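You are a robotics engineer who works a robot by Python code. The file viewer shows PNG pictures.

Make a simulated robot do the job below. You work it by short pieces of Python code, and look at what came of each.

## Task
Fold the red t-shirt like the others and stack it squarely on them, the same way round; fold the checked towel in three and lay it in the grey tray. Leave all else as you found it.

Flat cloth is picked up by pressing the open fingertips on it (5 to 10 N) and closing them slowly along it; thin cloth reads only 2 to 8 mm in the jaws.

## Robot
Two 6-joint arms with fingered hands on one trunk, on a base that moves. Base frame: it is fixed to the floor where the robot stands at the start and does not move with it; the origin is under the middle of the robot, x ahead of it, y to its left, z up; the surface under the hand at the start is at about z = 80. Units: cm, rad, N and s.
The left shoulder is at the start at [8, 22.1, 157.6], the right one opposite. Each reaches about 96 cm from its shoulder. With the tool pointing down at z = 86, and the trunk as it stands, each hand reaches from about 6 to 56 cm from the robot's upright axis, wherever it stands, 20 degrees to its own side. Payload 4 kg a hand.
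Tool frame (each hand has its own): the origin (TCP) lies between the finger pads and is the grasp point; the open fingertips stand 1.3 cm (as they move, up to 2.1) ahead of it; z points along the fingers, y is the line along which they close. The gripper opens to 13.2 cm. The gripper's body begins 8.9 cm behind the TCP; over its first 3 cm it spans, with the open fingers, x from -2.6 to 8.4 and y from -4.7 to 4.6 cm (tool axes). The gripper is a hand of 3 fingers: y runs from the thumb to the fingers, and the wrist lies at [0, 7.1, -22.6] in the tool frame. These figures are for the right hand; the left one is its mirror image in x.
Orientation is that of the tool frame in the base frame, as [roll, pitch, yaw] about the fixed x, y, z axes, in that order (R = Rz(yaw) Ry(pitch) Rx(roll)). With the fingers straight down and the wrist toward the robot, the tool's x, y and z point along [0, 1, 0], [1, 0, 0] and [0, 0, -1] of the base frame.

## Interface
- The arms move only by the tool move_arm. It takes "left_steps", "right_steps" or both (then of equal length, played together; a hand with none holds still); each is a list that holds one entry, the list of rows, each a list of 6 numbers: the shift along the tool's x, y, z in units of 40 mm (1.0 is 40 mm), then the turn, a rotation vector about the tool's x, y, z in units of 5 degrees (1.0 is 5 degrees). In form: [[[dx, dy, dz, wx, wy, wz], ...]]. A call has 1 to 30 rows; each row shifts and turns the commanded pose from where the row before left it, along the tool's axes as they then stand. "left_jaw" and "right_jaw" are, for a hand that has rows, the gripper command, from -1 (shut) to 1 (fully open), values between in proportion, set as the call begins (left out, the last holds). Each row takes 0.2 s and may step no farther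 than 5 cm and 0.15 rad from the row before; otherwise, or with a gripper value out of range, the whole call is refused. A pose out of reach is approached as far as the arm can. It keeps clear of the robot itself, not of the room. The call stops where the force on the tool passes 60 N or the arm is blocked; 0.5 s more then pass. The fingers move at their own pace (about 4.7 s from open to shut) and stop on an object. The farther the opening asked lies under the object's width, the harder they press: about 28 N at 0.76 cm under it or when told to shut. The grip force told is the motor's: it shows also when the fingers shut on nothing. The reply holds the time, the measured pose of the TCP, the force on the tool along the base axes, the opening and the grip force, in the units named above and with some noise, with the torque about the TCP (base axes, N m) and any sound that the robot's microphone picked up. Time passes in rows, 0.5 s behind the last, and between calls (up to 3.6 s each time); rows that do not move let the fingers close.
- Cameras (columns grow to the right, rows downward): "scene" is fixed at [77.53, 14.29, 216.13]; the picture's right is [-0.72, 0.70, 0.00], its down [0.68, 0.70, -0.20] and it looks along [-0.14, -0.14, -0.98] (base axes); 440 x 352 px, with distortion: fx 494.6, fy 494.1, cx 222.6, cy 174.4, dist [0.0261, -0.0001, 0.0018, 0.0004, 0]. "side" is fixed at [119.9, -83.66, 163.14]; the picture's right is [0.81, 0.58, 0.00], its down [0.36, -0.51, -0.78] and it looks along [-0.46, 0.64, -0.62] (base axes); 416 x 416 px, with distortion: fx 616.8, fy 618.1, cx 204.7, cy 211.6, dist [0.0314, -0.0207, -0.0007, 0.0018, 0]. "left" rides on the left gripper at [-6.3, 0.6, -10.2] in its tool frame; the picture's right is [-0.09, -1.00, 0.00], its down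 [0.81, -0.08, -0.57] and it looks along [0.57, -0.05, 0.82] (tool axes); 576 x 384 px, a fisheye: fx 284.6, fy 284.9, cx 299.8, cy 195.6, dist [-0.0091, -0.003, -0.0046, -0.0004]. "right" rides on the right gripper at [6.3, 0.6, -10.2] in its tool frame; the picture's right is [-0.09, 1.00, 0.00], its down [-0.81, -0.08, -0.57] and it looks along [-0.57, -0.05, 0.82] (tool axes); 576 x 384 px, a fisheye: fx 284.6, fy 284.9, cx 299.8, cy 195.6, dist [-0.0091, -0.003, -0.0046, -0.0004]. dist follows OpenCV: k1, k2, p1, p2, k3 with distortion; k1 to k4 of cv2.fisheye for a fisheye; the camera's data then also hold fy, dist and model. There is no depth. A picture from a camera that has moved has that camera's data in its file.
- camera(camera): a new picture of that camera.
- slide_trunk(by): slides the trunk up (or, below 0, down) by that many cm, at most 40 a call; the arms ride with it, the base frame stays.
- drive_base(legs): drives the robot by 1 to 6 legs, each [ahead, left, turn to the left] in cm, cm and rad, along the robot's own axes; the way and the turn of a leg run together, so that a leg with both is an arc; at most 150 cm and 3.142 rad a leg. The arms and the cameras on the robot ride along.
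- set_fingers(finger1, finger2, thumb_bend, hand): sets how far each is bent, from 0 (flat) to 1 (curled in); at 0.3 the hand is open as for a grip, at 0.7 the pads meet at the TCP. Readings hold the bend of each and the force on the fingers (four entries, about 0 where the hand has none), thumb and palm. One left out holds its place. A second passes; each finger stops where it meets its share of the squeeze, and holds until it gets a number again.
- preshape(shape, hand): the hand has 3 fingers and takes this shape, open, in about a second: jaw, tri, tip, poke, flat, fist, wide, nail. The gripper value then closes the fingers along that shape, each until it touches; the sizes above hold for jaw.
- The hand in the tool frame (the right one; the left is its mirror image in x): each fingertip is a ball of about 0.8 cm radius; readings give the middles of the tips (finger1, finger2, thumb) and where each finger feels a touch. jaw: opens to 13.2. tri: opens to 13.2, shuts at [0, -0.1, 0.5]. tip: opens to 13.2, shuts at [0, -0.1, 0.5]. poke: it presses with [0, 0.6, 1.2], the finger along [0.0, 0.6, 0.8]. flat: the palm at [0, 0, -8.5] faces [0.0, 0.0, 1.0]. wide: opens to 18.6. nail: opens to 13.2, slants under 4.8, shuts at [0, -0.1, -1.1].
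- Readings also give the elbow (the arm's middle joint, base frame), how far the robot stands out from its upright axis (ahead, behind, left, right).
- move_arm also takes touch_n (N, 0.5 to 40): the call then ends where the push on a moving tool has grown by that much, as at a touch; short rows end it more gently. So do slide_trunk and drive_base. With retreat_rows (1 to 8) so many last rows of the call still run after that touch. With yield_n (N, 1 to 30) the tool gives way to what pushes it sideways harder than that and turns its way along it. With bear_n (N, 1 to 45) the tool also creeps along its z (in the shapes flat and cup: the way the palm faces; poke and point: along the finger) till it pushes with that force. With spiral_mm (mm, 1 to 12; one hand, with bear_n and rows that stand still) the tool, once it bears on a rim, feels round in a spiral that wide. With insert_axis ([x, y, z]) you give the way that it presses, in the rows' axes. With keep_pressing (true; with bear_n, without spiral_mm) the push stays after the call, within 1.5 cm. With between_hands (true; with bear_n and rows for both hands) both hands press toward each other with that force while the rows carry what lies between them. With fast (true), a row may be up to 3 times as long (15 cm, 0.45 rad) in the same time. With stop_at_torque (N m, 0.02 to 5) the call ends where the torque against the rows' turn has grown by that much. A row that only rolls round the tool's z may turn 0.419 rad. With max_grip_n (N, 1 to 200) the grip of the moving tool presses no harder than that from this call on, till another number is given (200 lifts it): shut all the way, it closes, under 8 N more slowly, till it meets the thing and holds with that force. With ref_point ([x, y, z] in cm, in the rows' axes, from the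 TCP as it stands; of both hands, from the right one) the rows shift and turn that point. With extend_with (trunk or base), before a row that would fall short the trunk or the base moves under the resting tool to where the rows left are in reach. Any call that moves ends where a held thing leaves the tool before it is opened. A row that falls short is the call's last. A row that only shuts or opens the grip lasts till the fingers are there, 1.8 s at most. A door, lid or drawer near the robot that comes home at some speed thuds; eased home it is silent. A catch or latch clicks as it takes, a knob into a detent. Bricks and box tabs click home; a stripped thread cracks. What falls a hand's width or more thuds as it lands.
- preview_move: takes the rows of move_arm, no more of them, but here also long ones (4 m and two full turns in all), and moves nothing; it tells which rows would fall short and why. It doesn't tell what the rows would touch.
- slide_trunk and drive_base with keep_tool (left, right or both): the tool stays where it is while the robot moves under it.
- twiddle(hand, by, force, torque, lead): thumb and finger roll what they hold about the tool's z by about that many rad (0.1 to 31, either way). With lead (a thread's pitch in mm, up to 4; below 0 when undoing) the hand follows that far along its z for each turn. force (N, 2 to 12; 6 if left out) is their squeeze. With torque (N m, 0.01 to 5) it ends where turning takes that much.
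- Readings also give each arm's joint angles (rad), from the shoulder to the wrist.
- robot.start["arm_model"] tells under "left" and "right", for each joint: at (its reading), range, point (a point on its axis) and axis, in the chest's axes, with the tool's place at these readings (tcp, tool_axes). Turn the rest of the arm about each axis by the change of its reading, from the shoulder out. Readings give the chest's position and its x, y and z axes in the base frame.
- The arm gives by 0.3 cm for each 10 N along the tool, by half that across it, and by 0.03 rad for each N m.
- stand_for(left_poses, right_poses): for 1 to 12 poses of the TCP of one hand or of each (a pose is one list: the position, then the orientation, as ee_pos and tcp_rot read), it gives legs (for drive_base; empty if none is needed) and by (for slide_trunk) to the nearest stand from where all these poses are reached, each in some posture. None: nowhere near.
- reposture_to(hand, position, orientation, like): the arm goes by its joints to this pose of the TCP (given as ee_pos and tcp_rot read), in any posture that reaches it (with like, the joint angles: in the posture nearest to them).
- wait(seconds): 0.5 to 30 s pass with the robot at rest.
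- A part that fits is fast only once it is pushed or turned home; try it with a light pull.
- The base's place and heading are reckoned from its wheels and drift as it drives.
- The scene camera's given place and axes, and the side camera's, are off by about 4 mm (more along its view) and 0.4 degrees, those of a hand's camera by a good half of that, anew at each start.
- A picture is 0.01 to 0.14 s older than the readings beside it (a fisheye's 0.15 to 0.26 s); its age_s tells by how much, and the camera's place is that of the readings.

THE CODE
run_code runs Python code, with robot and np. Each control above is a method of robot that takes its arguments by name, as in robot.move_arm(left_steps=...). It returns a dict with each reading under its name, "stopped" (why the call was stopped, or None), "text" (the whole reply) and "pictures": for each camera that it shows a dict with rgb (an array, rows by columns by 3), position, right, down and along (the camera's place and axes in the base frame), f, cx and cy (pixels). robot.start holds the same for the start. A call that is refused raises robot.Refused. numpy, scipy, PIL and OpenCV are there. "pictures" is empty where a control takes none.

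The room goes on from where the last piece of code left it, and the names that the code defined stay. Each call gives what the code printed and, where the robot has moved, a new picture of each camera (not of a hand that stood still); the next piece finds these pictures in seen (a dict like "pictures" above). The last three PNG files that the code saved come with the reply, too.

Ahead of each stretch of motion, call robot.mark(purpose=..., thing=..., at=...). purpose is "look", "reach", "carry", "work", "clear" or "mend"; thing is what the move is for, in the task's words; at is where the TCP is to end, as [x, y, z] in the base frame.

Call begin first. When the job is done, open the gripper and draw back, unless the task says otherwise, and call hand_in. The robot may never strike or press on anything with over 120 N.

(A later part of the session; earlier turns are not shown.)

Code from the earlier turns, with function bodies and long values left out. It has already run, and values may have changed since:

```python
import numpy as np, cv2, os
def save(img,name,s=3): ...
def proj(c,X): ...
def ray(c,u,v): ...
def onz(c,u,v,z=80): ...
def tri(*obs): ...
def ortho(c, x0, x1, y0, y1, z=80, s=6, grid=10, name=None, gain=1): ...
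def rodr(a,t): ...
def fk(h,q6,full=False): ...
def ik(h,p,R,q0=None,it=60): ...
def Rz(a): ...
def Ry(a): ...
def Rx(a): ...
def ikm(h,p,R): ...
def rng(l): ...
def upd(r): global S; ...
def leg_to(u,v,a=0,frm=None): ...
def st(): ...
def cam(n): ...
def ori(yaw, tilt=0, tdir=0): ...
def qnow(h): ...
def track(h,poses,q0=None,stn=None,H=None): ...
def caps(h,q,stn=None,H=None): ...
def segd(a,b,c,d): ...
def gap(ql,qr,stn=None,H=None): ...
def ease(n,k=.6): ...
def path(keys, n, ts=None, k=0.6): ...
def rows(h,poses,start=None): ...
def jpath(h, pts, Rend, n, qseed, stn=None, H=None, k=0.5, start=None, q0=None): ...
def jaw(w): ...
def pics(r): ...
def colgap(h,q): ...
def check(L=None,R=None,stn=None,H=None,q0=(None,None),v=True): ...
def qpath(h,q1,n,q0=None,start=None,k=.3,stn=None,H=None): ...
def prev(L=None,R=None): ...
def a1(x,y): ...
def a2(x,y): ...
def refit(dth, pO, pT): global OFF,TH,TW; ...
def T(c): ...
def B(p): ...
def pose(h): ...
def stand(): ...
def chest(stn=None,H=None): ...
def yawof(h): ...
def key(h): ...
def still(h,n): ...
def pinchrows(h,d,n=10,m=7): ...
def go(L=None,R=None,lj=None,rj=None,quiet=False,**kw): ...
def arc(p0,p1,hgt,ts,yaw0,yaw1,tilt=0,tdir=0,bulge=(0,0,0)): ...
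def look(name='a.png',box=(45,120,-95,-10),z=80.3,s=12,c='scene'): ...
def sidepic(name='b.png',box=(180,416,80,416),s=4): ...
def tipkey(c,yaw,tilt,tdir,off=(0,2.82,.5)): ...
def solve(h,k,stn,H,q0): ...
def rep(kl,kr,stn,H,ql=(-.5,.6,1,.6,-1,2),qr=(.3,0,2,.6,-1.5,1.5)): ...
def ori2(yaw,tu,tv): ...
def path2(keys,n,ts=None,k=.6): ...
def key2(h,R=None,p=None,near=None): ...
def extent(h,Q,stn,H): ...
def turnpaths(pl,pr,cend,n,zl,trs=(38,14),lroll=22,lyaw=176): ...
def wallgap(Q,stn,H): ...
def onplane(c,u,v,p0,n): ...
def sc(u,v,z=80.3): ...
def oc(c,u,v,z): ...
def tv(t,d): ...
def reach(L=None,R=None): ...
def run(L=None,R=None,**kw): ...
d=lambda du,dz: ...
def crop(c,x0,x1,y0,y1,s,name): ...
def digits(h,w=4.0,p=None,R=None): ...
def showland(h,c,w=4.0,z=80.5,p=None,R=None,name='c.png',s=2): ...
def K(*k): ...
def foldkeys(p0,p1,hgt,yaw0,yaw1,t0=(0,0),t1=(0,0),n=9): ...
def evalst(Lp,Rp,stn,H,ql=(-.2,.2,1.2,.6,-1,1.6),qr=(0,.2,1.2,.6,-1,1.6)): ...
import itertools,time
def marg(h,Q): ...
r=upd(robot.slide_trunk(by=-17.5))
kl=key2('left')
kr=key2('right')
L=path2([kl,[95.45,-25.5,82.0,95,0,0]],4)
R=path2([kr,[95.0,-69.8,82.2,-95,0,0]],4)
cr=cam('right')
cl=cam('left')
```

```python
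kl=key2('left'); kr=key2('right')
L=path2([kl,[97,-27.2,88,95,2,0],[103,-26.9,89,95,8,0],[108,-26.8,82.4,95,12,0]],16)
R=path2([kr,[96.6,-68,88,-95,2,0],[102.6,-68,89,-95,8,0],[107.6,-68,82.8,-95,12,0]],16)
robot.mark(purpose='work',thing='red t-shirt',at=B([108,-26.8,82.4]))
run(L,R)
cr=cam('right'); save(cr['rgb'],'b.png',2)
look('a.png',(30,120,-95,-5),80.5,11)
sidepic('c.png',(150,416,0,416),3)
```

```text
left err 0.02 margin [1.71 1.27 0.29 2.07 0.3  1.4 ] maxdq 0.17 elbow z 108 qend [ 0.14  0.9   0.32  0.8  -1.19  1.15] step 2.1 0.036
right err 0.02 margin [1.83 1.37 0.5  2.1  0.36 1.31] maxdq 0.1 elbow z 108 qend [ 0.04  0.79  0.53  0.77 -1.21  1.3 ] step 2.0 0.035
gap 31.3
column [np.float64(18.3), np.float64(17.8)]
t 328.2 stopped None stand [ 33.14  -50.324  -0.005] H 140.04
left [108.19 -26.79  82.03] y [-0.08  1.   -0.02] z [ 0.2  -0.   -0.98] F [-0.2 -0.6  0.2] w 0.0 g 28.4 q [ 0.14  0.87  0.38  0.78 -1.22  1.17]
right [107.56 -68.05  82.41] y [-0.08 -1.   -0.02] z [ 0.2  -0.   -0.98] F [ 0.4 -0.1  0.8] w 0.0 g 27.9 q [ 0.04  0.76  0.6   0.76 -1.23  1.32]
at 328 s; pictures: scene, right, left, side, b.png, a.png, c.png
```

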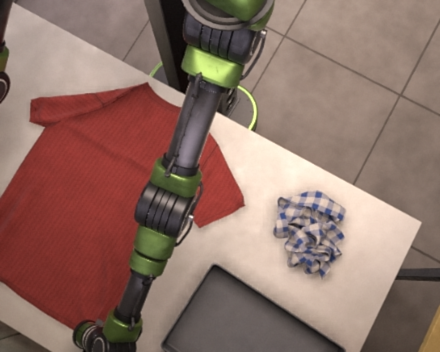

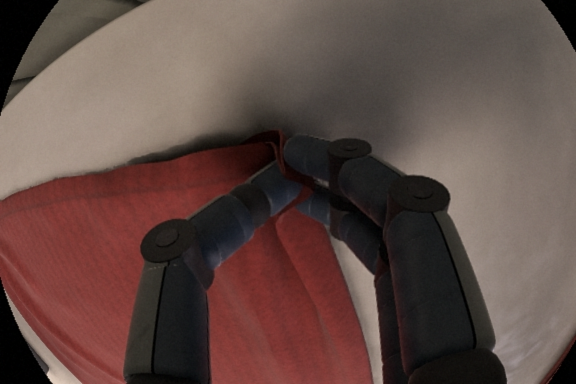

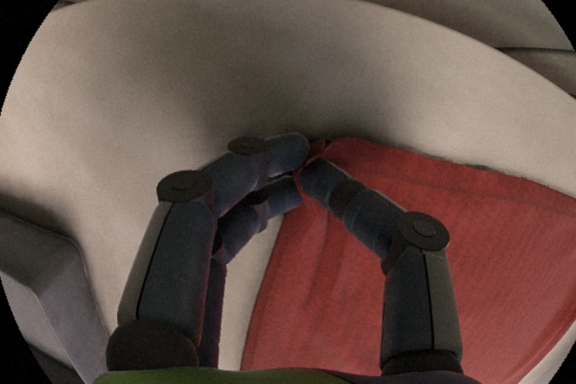

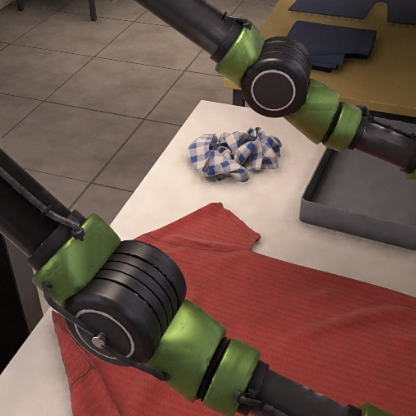

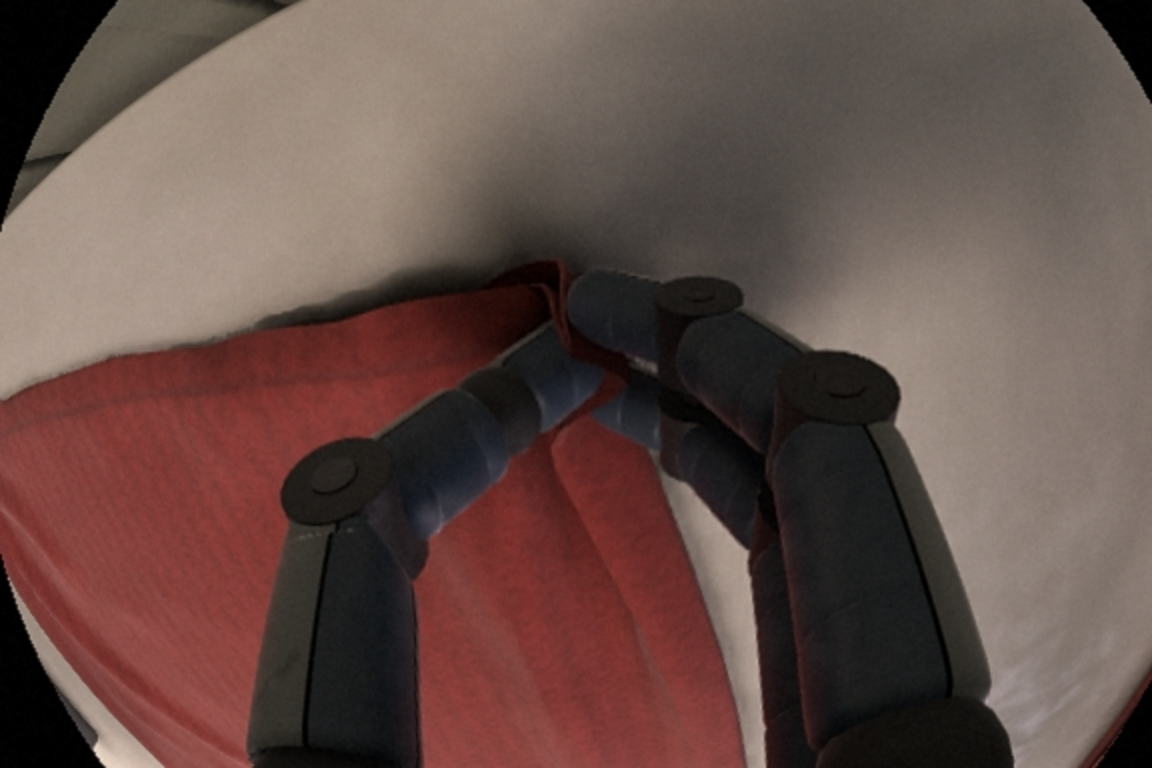

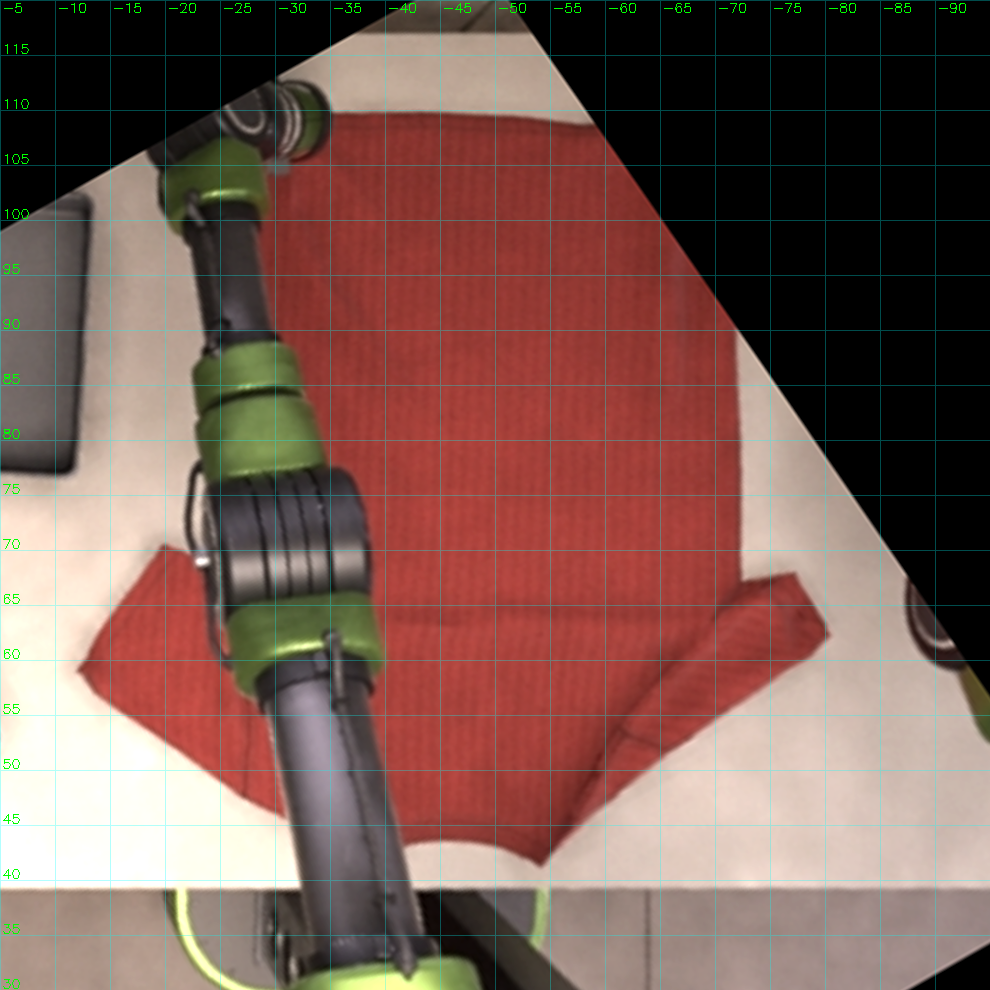

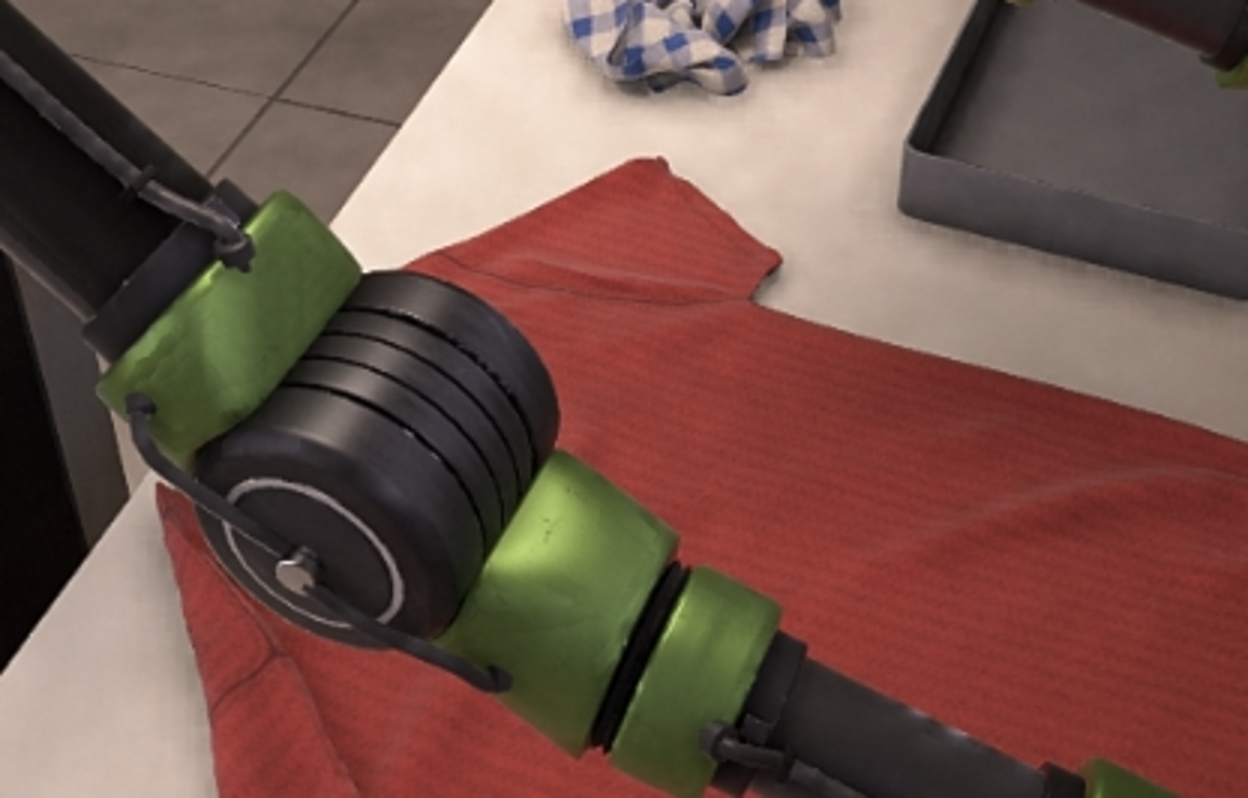

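```python
cs=cam('scene'); crop(cs,15,160,70,140,9,'a.png')
out=[]
for hd,us,vs,Hh in itertools.product((20,30,40),(28,33),(-70,-76,-82),(140,145)):
    stn=(us,vs,np.radians(hd))
    Lp=[K(65.5,-75,88,110,0,0),K(65.5,-75,83,110,0,0),K(61,-79,88,105,0,0)]+foldkeys([56.5,-82.5,82],[57.5,-40,83],15,100,110)
    Rp=[K(107.6,-68,82.4,-95,12,0)]*3+foldkeys([107.6,-68,82.4],[108,-57,82.5],6,-95,-95,(12,0),(12,0))
    eL,eR,g,cg,QL,QR=evalst(Lp,Rp,stn,Hh)
    o=(hd,us,vs,Hh,round(eL,1),round(eR,1),round(g,1),round(cg,1),round(marg('left',QL),2),round(marg('right',QR),2))
    if o[4]<.5 and o[5]<.5: print([float(x) for x in o])
```

```text
[20.0, 33.0, -70.0, 140.0, 0.0, 0.0, 1.1, 4.1, 0.08, 0.73]
[20.0, 33.0, -70.0, 145.0, 0.0, 0.0, 4.5, 4.0, 0.19, 0.27]
[30.0, 28.0, -70.0, 140.0, 0.0, 0.0, 0.3, 11.0, 0.11, 0.65]
[30.0, 28.0, -76.0, 140.0, 0.0, 0.0, 3.6, 11.4, 0.0, 0.18]
[30.0, 33.0, -70.0, 140.0, 0.0, 0.0, -1.3, 7.9, 0.09, 0.66]
[30.0, 33.0, -70.0, 145.0, 0.0, 0.0, 2.1, 7.7, 0.21, 0.77]
[30.0, 33.0, -76.0, 145.0, 0.0, 0.0, 5.3, 8.5, 0.07, 0.52]
[40.0, 28.0, -70.0, 140.0, 0.0, 0.0, -2.3, 10.4, 0.11, 0.65]
[40.0, 28.0, -70.0, 145.0, 0.0, 0.0, 0.4, 10.4, 0.22, 0.65]
[40.0, 28.0, -76.0, 140.0, 0.0, 0.0, 0.9, 11.1, 0.02, 0.73]
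[40.0, 28.0, -76.0, 145.0, 0.0, 0.0, 3.6, 11.0, 0.13, 0.36]
[40.0, 33.0, -70.0, 140.0, 0.0, 0.0, -3.7, 10.0, 0.08, 0.6]
[40.0, 33.0, -70.0, 145.0, 0.0, 0.0, -0.4, 10.0, 0.2, 0.71]
[40.0, 33.0, -76.0, 140.0, 0.4, 0.0, -0.1, 10.8, 0.0, 0.68]
[40.0, 33.0, -76.0, 145.0, 0.0, 0.0, 2.8, 10.8, 0.09, 0.8]
[40.0, 33.0, -82.0, 145.0, 0.1, 0.0, 6.2, 11.1, 0.0, 0.61]
at 328 s; pictures: a.png
```

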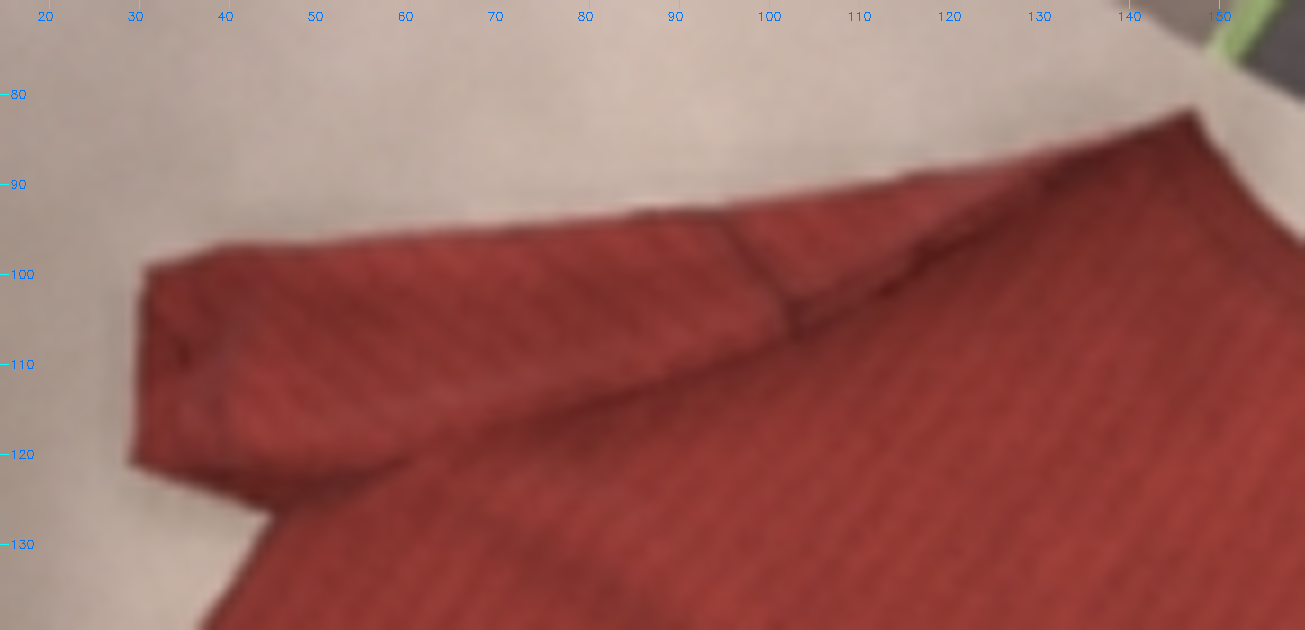

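```python
look('a.png',(40,115,-50,-5),80.5,14,c='side')
cd=cam('side'); cs=cam('scene')
for nm,(x,y) in dict(tip=(244.5,204),low=(200,227.5),rcollar=(147,81.5),rarm=(45.5,126.5)).items(): print(nm,onz(cs,x,y,80.5).round(2))
print('side: tip',onz(cd,221,202.5,80.6).round(2),'low',onz(cd,260.5,236,80.6).round(2),'armpit',onz(cd,251,250,80.5).round(2))
```

```text
tip [ 58.71 -12.14  80.5 ]
low [ 70.37 -19.62  80.5 ]
rcollar [ 41.14 -54.22  80.5 ]
rarm [ 66.99 -72.29  80.5 ]
side: tip [ 59.58 -11.74  80.6 ] low [ 70.7  -19.71  80.6 ] armpit [ 70.02 -24.35  80.5 ]
at 328 s; pictures: a.png
```

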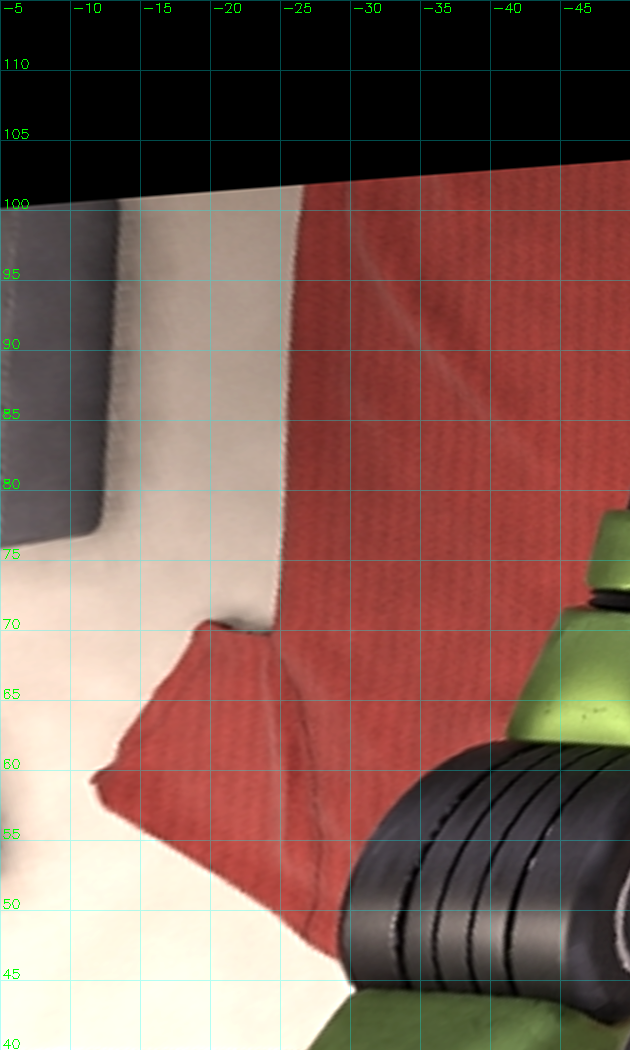

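```python
for hd,us,vs,Hh in itertools.product((-25,-32),(28,32),(-20,-24,-28),(143,147)):
    stn=(us,vs,np.radians(hd))
    Rp=[K(59,-11.5,88,-105,0,0)]+foldkeys([59,-12.5,81.6],[56.2,-52.4,83],14,-105,-110)
    Lp=[K(108.2,-27.7,82,95,12,0)]+foldkeys([108.2,-27.7,82],[106.8,-46.2,82.5],7,95,95,(12,0),(12,0))
    eL,eR,g,cg,QL,QR=evalst(Lp,Rp,stn,Hh)
    o=(hd,us,vs,Hh,round(eL,1),round(eR,1),round(g,1),round(cg,1),round(marg('left',QL),2),round(marg('right',QR),2))
    if o[4]<.5 and o[5]<.5: print([float(x) for x in o])
```

```text
[-25.0, 32.0, -28.0, 143.0, 0.0, 0.0, 0.3, 6.1, 0.52, 0.24]
[-32.0, 28.0, -28.0, 143.0, 0.0, 0.0, 0.8, 10.0, 0.35, 0.29]
[-32.0, 32.0, -20.0, 143.0, 0.1, 0.0, 3.2, 8.9, 0.18, 0.12]
[-32.0, 32.0, -24.0, 143.0, 0.0, 0.0, 1.0, 8.1, 0.61, 0.21]
[-32.0, 32.0, -28.0, 143.0, 0.0, 0.0, -0.9, 8.2, 0.72, 0.29]
[-32.0, 32.0, -28.0, 147.0, 0.0, 0.0, 2.3, 8.3, 0.5, 0.39]
at 328 s; pictures: none, as the robot has not moved
```

```python
res=[]
for hd,us,vs,Hh,yw,tl in itertools.product((-22,-28,-35),(33,),(-16,-20,-24),(143,147),(-105,-125),((0,0),(0,10),(-8,8))):
    stn=(us,vs,np.radians(hd))
    Rp=[K(59,-11.5,87,yw,*tl)]+foldkeys([59,-12.5,81.6],[56.2,-52.4,83],13,yw,-110,tl,(0,0))
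    Lp=[K(108.2,-27.7,82,95,12,0)]+foldkeys([108.2,-27.7,82],[106.8,-46.2,82.5],7,95,95,(12,0),(12,0))
    eL,eR,g,cg,QL,QR=evalst(Lp,Rp,stn,Hh)
    gs=[round(gap(a,b,stn,Hh)) for a,b in zip(QL,QR)]
    if eL<.3 and eR<.3: res.append((round(g,1),hd,vs,Hh,yw,tl,round(cg,1),round(marg('left',QL),2),round(marg('right',QR),2),gs))
for o in sorted(res,key=lambda o:-o[0])[:14]: print(str(o).replace('np.float64',''))
```

```text
((6.6), -35, -16, 143, -125, (0, 10), (9.4), (0.18), (0.07), [7, 10, 7, 7, 10, 15, 20, 25, 30, 32])
((6.4), -35, -16, 143, -105, (0, 10), (9.8), (0.18), (0.04), [6, 9, 7, 7, 10, 15, 20, 25, 30, 32])
((5.7), -35, -16, 143, -125, (0, 0), (9.4), (0.18), (0.07), [6, 9, 6, 6, 9, 14, 20, 25, 30, 32])
((5.3), -35, -24, 147, -125, (0, 10), (8.4), (0.52), (0.15), [7, 10, 7, 5, 7, 11, 16, 22, 27, 30])
((5.2), -35, -24, 147, -105, (0, 10), (8.5), (0.52), (0.3), [6, 8, 6, 5, 7, 11, 16, 22, 27, 30])
((4.9), -35, -16, 143, -105, (0, 0), (9.8), (0.18), (0.05), [5, 7, 6, 6, 9, 14, 20, 25, 30, 32])
((4.9), -35, -16, 143, -125, (-8, 8), (9.9), (0.18), (0.06), [5, 8, 6, 6, 9, 14, 20, 25, 30, 32])
((4.8), -35, -20, 143, -125, (0, 10), (9.0), (0.6), (0.14), [5, 8, 5, 5, 8, 12, 18, 23, 27, 31])
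((4.5), -35, -16, 143, -105, (-8, 8), (10.3), (0.18), (0.03), [5, 7, 6, 6, 9, 14, 20, 25, 30, 32])
((4.5), -35, -20, 143, -105, (0, 10), (9.2), (0.6), (0.12), [5, 7, 5, 5, 8, 12, 18, 23, 27, 31])
((4.3), -35, -24, 147, -125, (0, 0), (8.4), (0.52), (0.03), [4, 7, 5, 4, 6, 10, 16, 22, 27, 30])
((4.2), -28, -24, 143, -105, (0, 10), (6.2), (0.53), (0.21), [4, 7, 5, 4, 6, 11, 17, 22, 26, 30])
((4.2), -28, -24, 143, -125, (0, 10), (6.2), (0.53), (0.03), [5, 8, 5, 4, 6, 11, 17, 22, 26, 30])
((3.9), -35, -24, 147, -125, (-8, 8), (8.5), (0.52), (0.14), [4, 7, 5, 4, 6, 10, 16, 22, 27, 30])
at 328 s; pictures: none, as the robot has not moved
```

```python
kr=key2('right')
R=still('right',5)+path2([kr,[106.5,-68,86,-95,11,0],[95,-64,93,-97,5,0],[80,-58,93,-95,4,0]],14)
robot.mark(purpose='reach',thing='red t-shirt',at=B([59,-12,82]))
run(None,R,rj=jaw(4.6))
cr=cam('right'); save(cr['rgb'],'b.png',2)
# dry run of the base move with the left tool kept
pR,RR=pose('right'); s0=stand(); pL,RL=pose('left'); ql=qnow('left'); qr=qnow('right')
for f in np.linspace(0,1,6):
    stn=(s0[0]+(33-s0[0])*f,s0[1]+(-23-s0[1])*f,s0[2]+(np.radians(-35)-s0[2])*f)
    Q,E=track('left',[(pL,RL)]*2,ql,stn,140); ql=Q[-1]
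    print(round(f,1),E[-1].round(2),ql.round(2),round(gap(ql,qr,stn,140),1))
print(leg_to(33,-23,np.radians(-35)))
```

```text
right err 0.01 margin [1.66 1.2  0.49 2.1  0.28 0.95] maxdq 0.16 elbow z 103 qend [-0.2   0.05  2.01  0.66 -1.72  2.05] step 3.5 0.031
gap 26.4
column [np.float64(13.2)]
t 333.1 stopped None stand [ 33.14  -50.324  -0.005] H 140.04
left [108.12 -26.79  82.07] y [-0.08  1.   -0.02] z [ 0.2  -0.   -0.98] F [ 0.  -0.6  0.2] w 0.0 g 28.1 q [ 0.14  0.87  0.37  0.79 -1.22  1.16]
right [ 79.95 -57.91  92.92] y [-0.09 -1.   -0.  ] z [ 0.08 -0.   -1.  ] F [ 0.8 -0.   0.3] w 4.64 g 0.1 q [-0.21  0.04  2.02  0.65 -1.71  2.05]
0.0 0.01 [ 0.14  0.88  0.35  0.79 -1.21  1.16] 26.2
0.2 0.0 [ 0.2   0.66  0.77  0.75 -1.31  1.35] 26.6
0.4 0.02 [ 0.25  0.54  0.96  0.73 -1.32  1.46] 28.0
0.6 0.0 [ 0.3   0.47  1.08  0.71 -1.31  1.54] 29.4
0.8 0.0 [ 0.36  0.41  1.17  0.69 -1.29  1.62] 30.7
1.0 0.0 [ 0.41  0.38  1.23  0.67 -1.27  1.68] 31.8
[-8.542314074263235, 26.399677940400174, -0.6061120678077826]
at 333 s; pictures: scene, right, side, b.png
```

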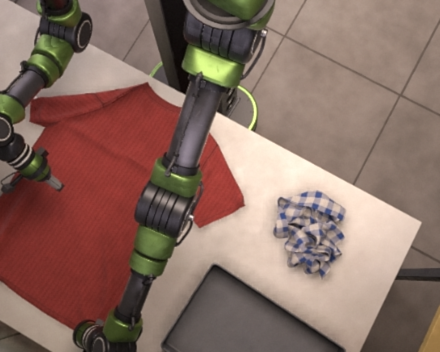

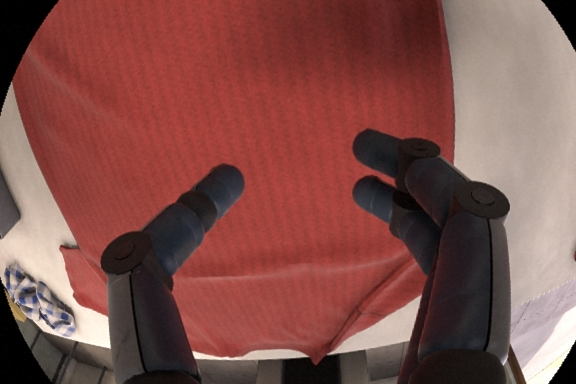

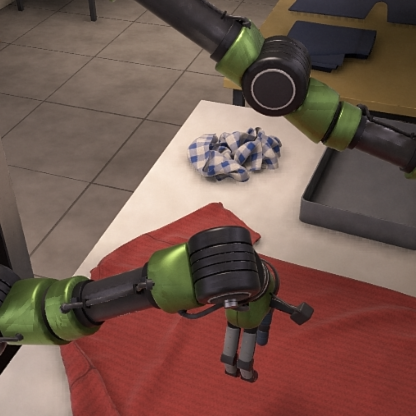

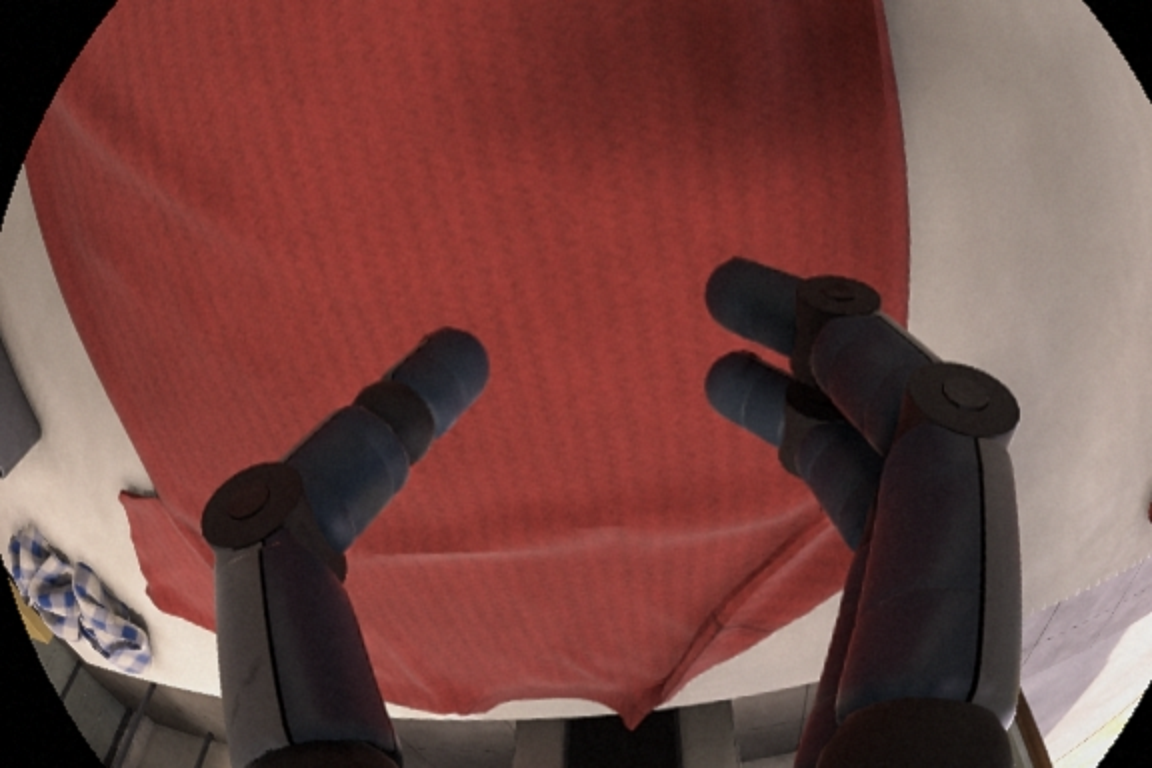

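```python
r=upd(robot.drive_base(legs=[leg_to(33,-23,np.radians(-35))],keep_tool='left')); print(r['stopped'])
r=upd(robot.slide_trunk(by=6,keep_tool='left')); print(r['stopped']); st()
look('a.png',(30,120,-95,-5),80.5,11)
cr=cam('right'); save(cr['rgb'],'b.png',2)
cl=cam('left'); save(cl['rgb'],'c.png',2)
```

```text
None
None
t 340.8 stopped None stand [ 32.971 -22.992  -0.627] H 146.08
left [108.14 -28.28  82.08] y [-0.06  1.   -0.02] z [ 0.21 -0.   -0.98] F [ 0.1 -0.6  0.8] w 0.0 g 27.6 q [ 0.41  0.41  1.01  0.71 -1.11  1.55]
right [ 66.72 -56.6   98.78] y [-0.66 -0.75 -0.  ] z [ 0.06 -0.05 -1.  ] F [ 0.4 -0.7  0. ] w 4.64 g 0.0 q [-0.21  0.04  2.02  0.65 -1.71  2.05]
at 341 s; pictures: scene, right, left, side, a.png, b.png, c.png
```

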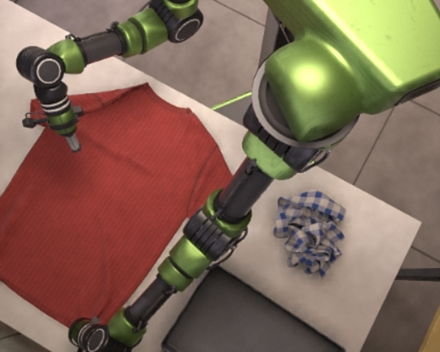

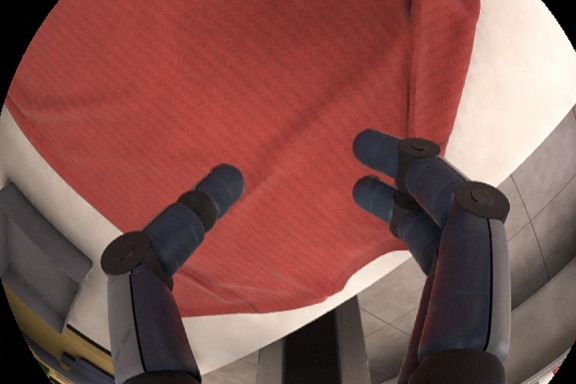

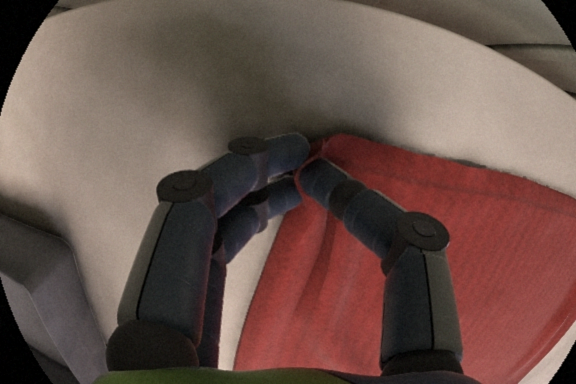

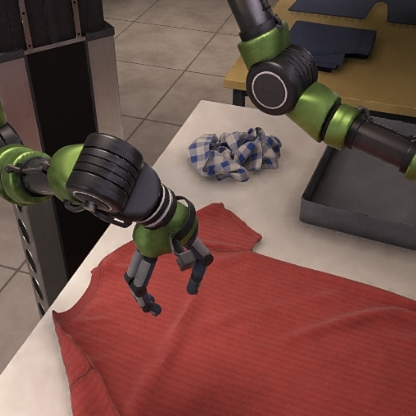

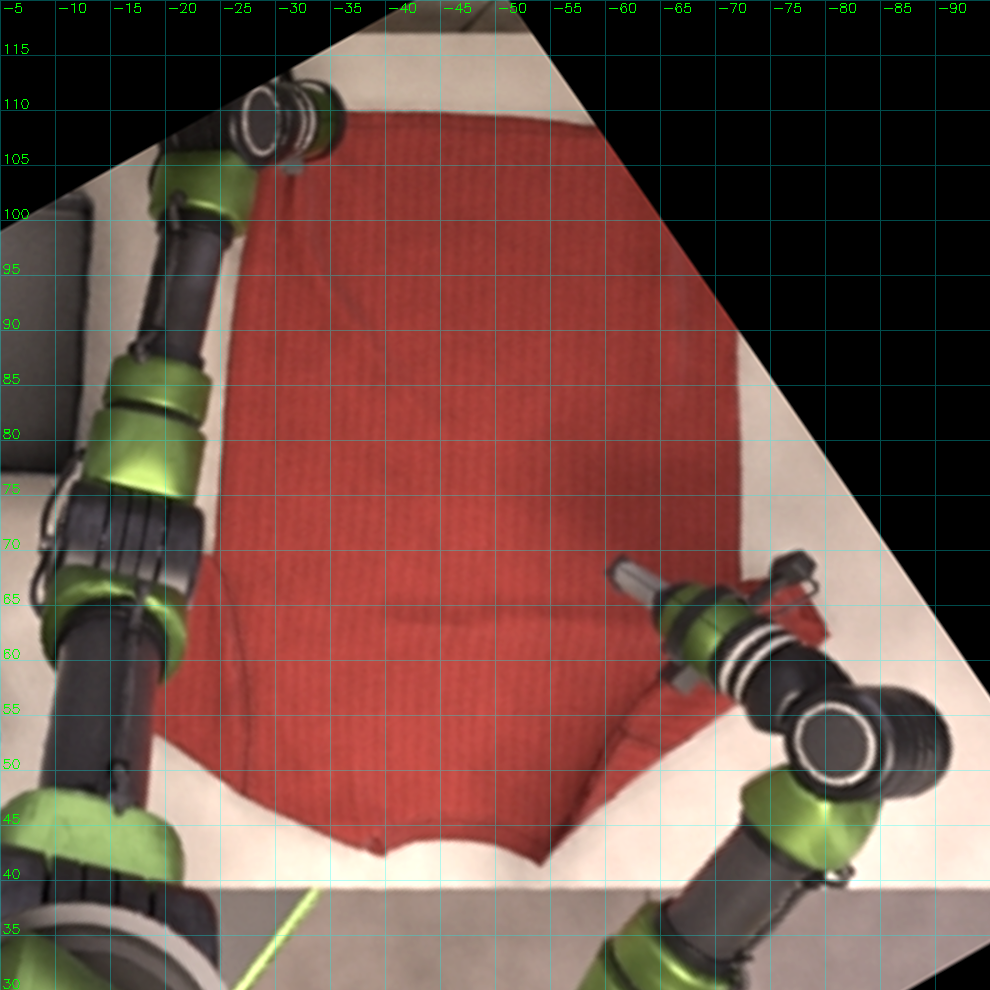

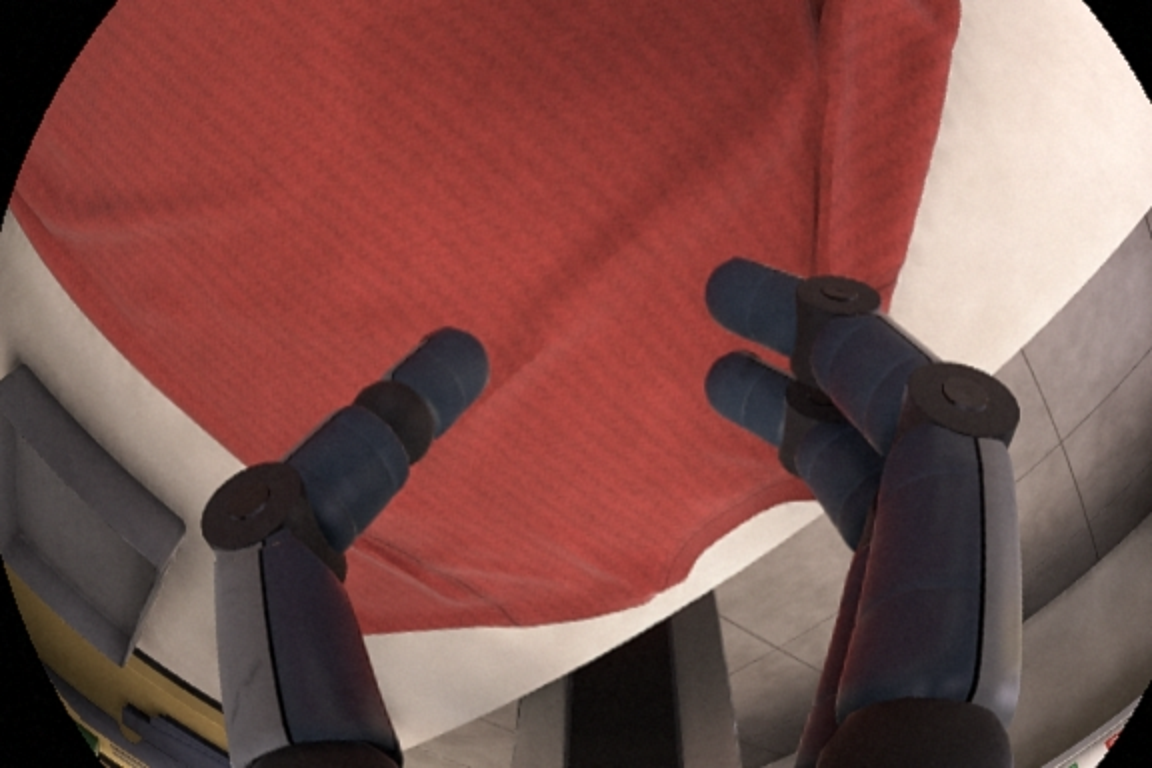

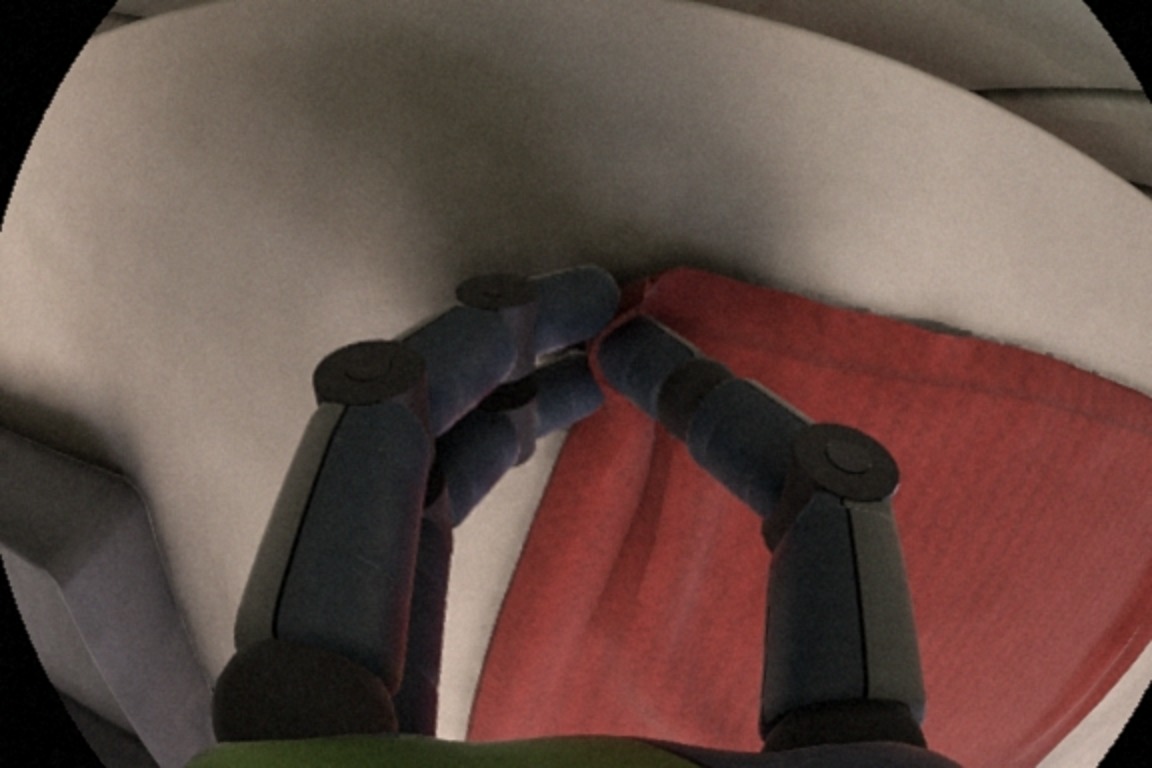

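```python
cs=cam('scene'); cd=cam('side')
ortho(cr,35,80,-80,-15,80.5,16,5,'b.png')
look('a.png',(35,80,-80,-15),80.5,16)
for q in digits('right',4.64): print(q.round(2),np.ravel(proj(cd,q)).round(1),np.ravel(proj(cs,q)).round(1))
crop(cd,120,220,250,330,10,'c.png')
```

```text
[ 65.57 -59.8   98.36] [157.1 307.9] [ 65.7 124.3]
[ 63.76 -58.23  98.18] [149.9 298. ] [ 75.3 121.4]
[ 68.82 -54.23  98.39] [192.5 286.5] [ 77.6 146. ]
at 341 s; pictures: b.png, a.png, c.png
```

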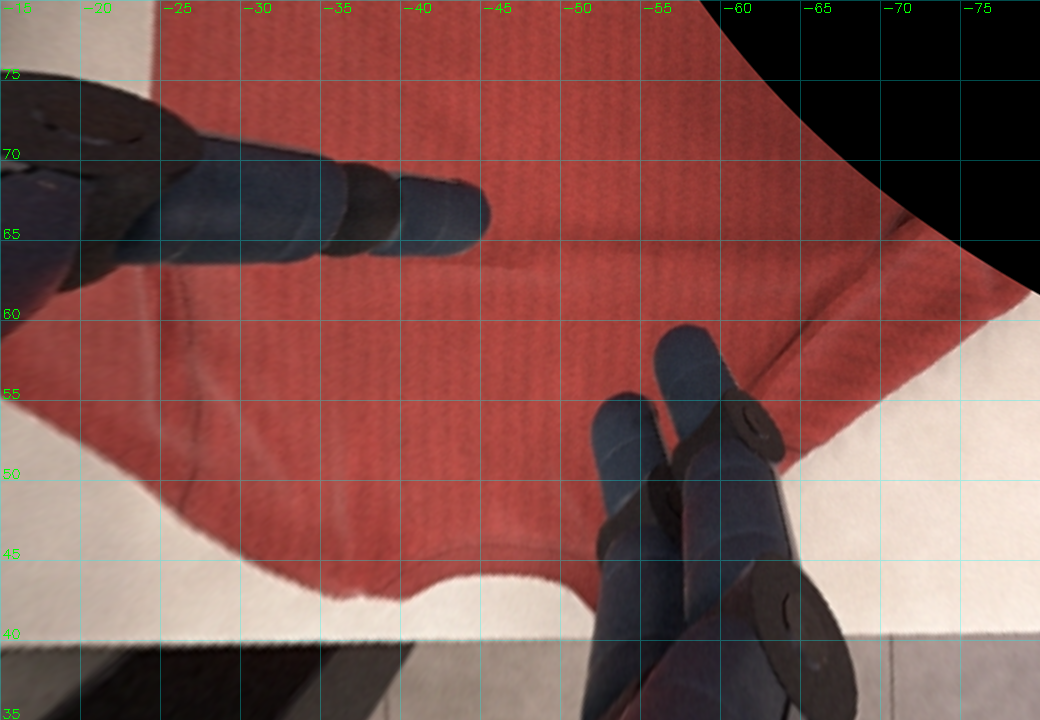

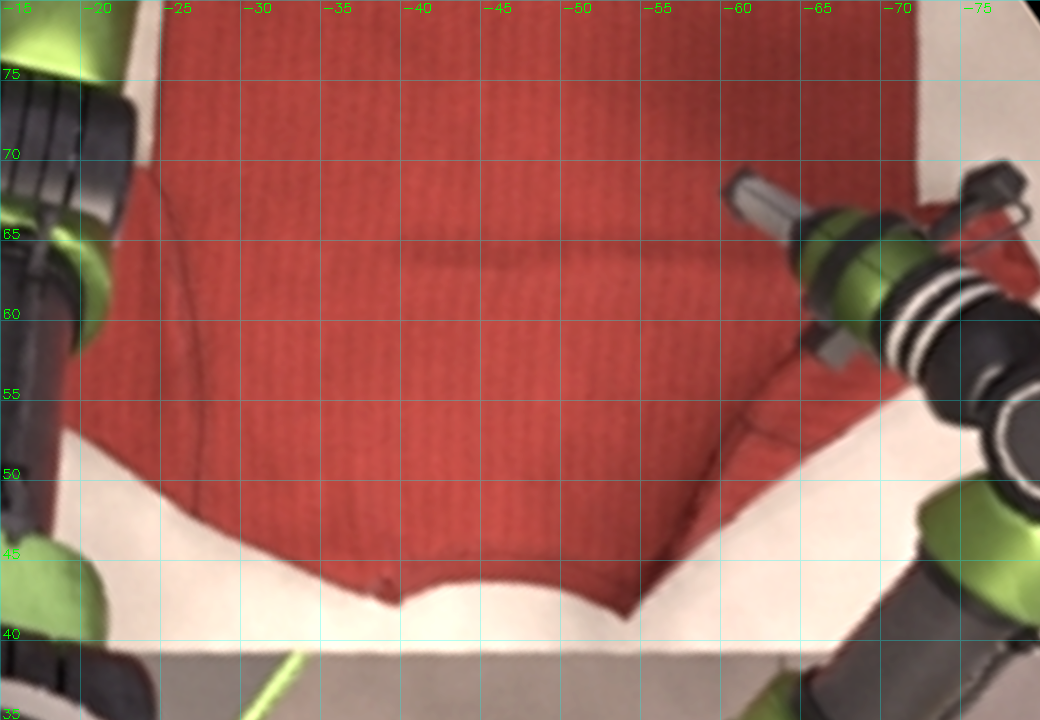

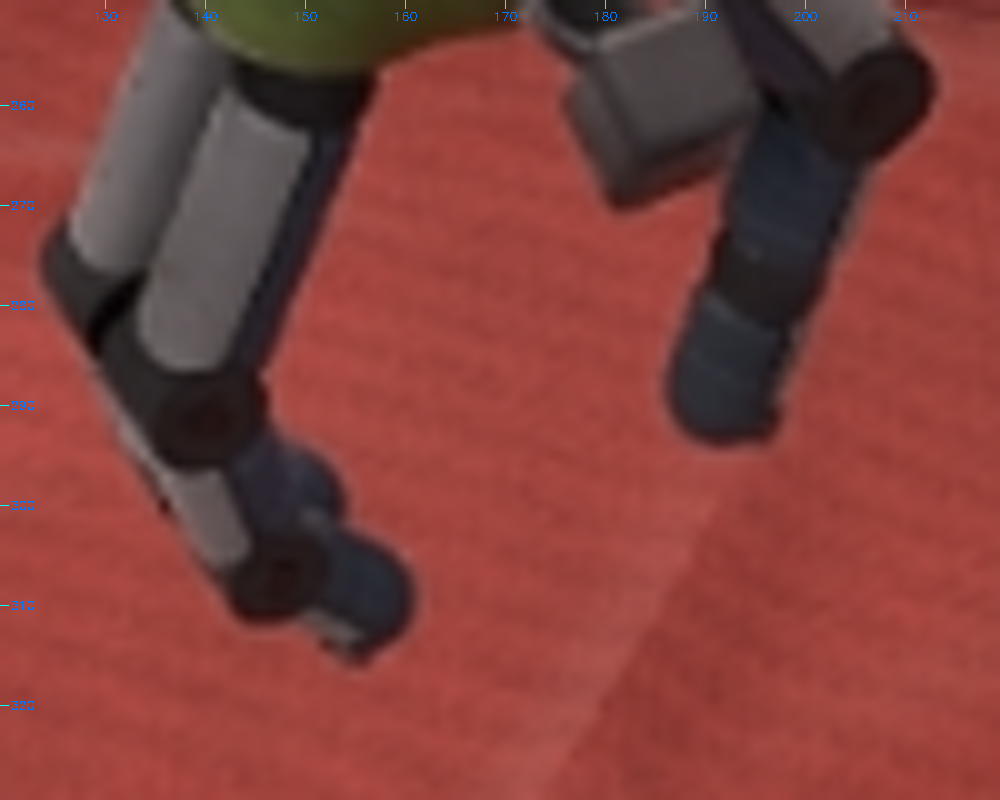

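```python
refit(0.4,(50,-40),(49.6,-40.4)); st()
kr=key2('right'); print(np.round(kr,1))
R=path2([kr,[61,-36,92,-118,0,4],[59.2,-18,87.5,-108,0,4],[59.2,-12.3,84,-105,0,0]],18)
robot.mark(purpose='reach',thing='red t-shirt',at=B([59.2,-12.3,81.6]))
check(None,R); prev(None,R)
```

```text
t 340.8 stopped None stand [ 32.691 -23.273  -0.634] H 146.08
left [107.82 -29.08  82.08] y [-0.06  1.   -0.02] z [ 0.21 -0.   -0.98] F [ 0.1 -0.6  0.8] w 0.0 g 27.6 q [ 0.41  0.41  1.01  0.71 -1.11  1.55]
right [ 66.2  -57.12  98.78] y [-0.66 -0.75 -0.  ] z [ 0.06 -0.05 -1.  ] F [ 0.4 -0.8  0. ] w 4.64 g 0.0 q [-0.21  0.04  2.02  0.65 -1.71  2.05]
[  66.2  -57.1   98.8 -131.5    3.4   -2.8]
right err 0.02 margin [0.53 0.99 0.53 2.18 0.31 0.58] maxdq 0.11 elbow z 108 qend [-1.34  0.08  1.53  0.44 -1.05  2.42] step 3.6 0.037
gap 3.9
column [np.float64(10.7)]
['every row is in reach']
at 341 s; pictures: scene, side
```

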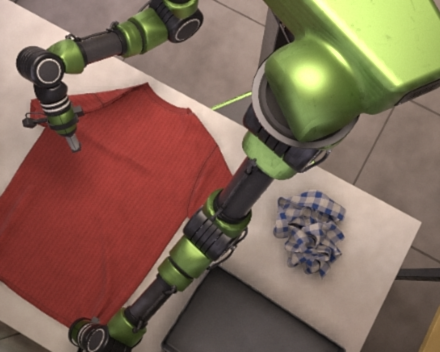

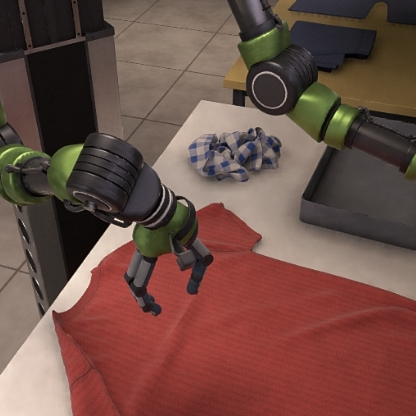

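```python
R=path2([kr,[61,-37,90,-118,0,4],[59.2,-19,85.8,-108,0,4],[59.2,-12.3,84,-105,0,0]],18)
run(None,R)
cr=cam('right'); showland('right',cr,4.64,80.6)
sidepic('b.png',(50,350,50,416),3)
```

```text
right err 0.02 margin [0.53 0.98 0.56 2.18 0.31 0.58] maxdq 0.1 elbow z 108 qend [-1.34  0.08  1.53  0.44 -1.05  2.42] step 3.6 0.038
gap 3.9
column [np.float64(10.7)]
t 345.7 stopped None stand [ 32.694 -23.264  -0.634] H 146.07
left [107.84 -29.03  82.1 ] y [-0.06  1.   -0.02] z [ 0.21 -0.   -0.98] F [ 0.3 -0.4  0.6] w 0.0 g 28.2 q [ 0.41  0.41  1.01  0.71 -1.11  1.56]
right [ 59.21 -12.32  83.98] y [-0.26 -0.97 -0.  ] z [ 0.  0. -1.] F [ 0.  -0.3  0.6] w 4.64 g 0.1 q [-1.34  0.08  1.54  0.43 -1.04  2.43]
at 346 s; pictures: scene, right, side, c.png, b.png
```

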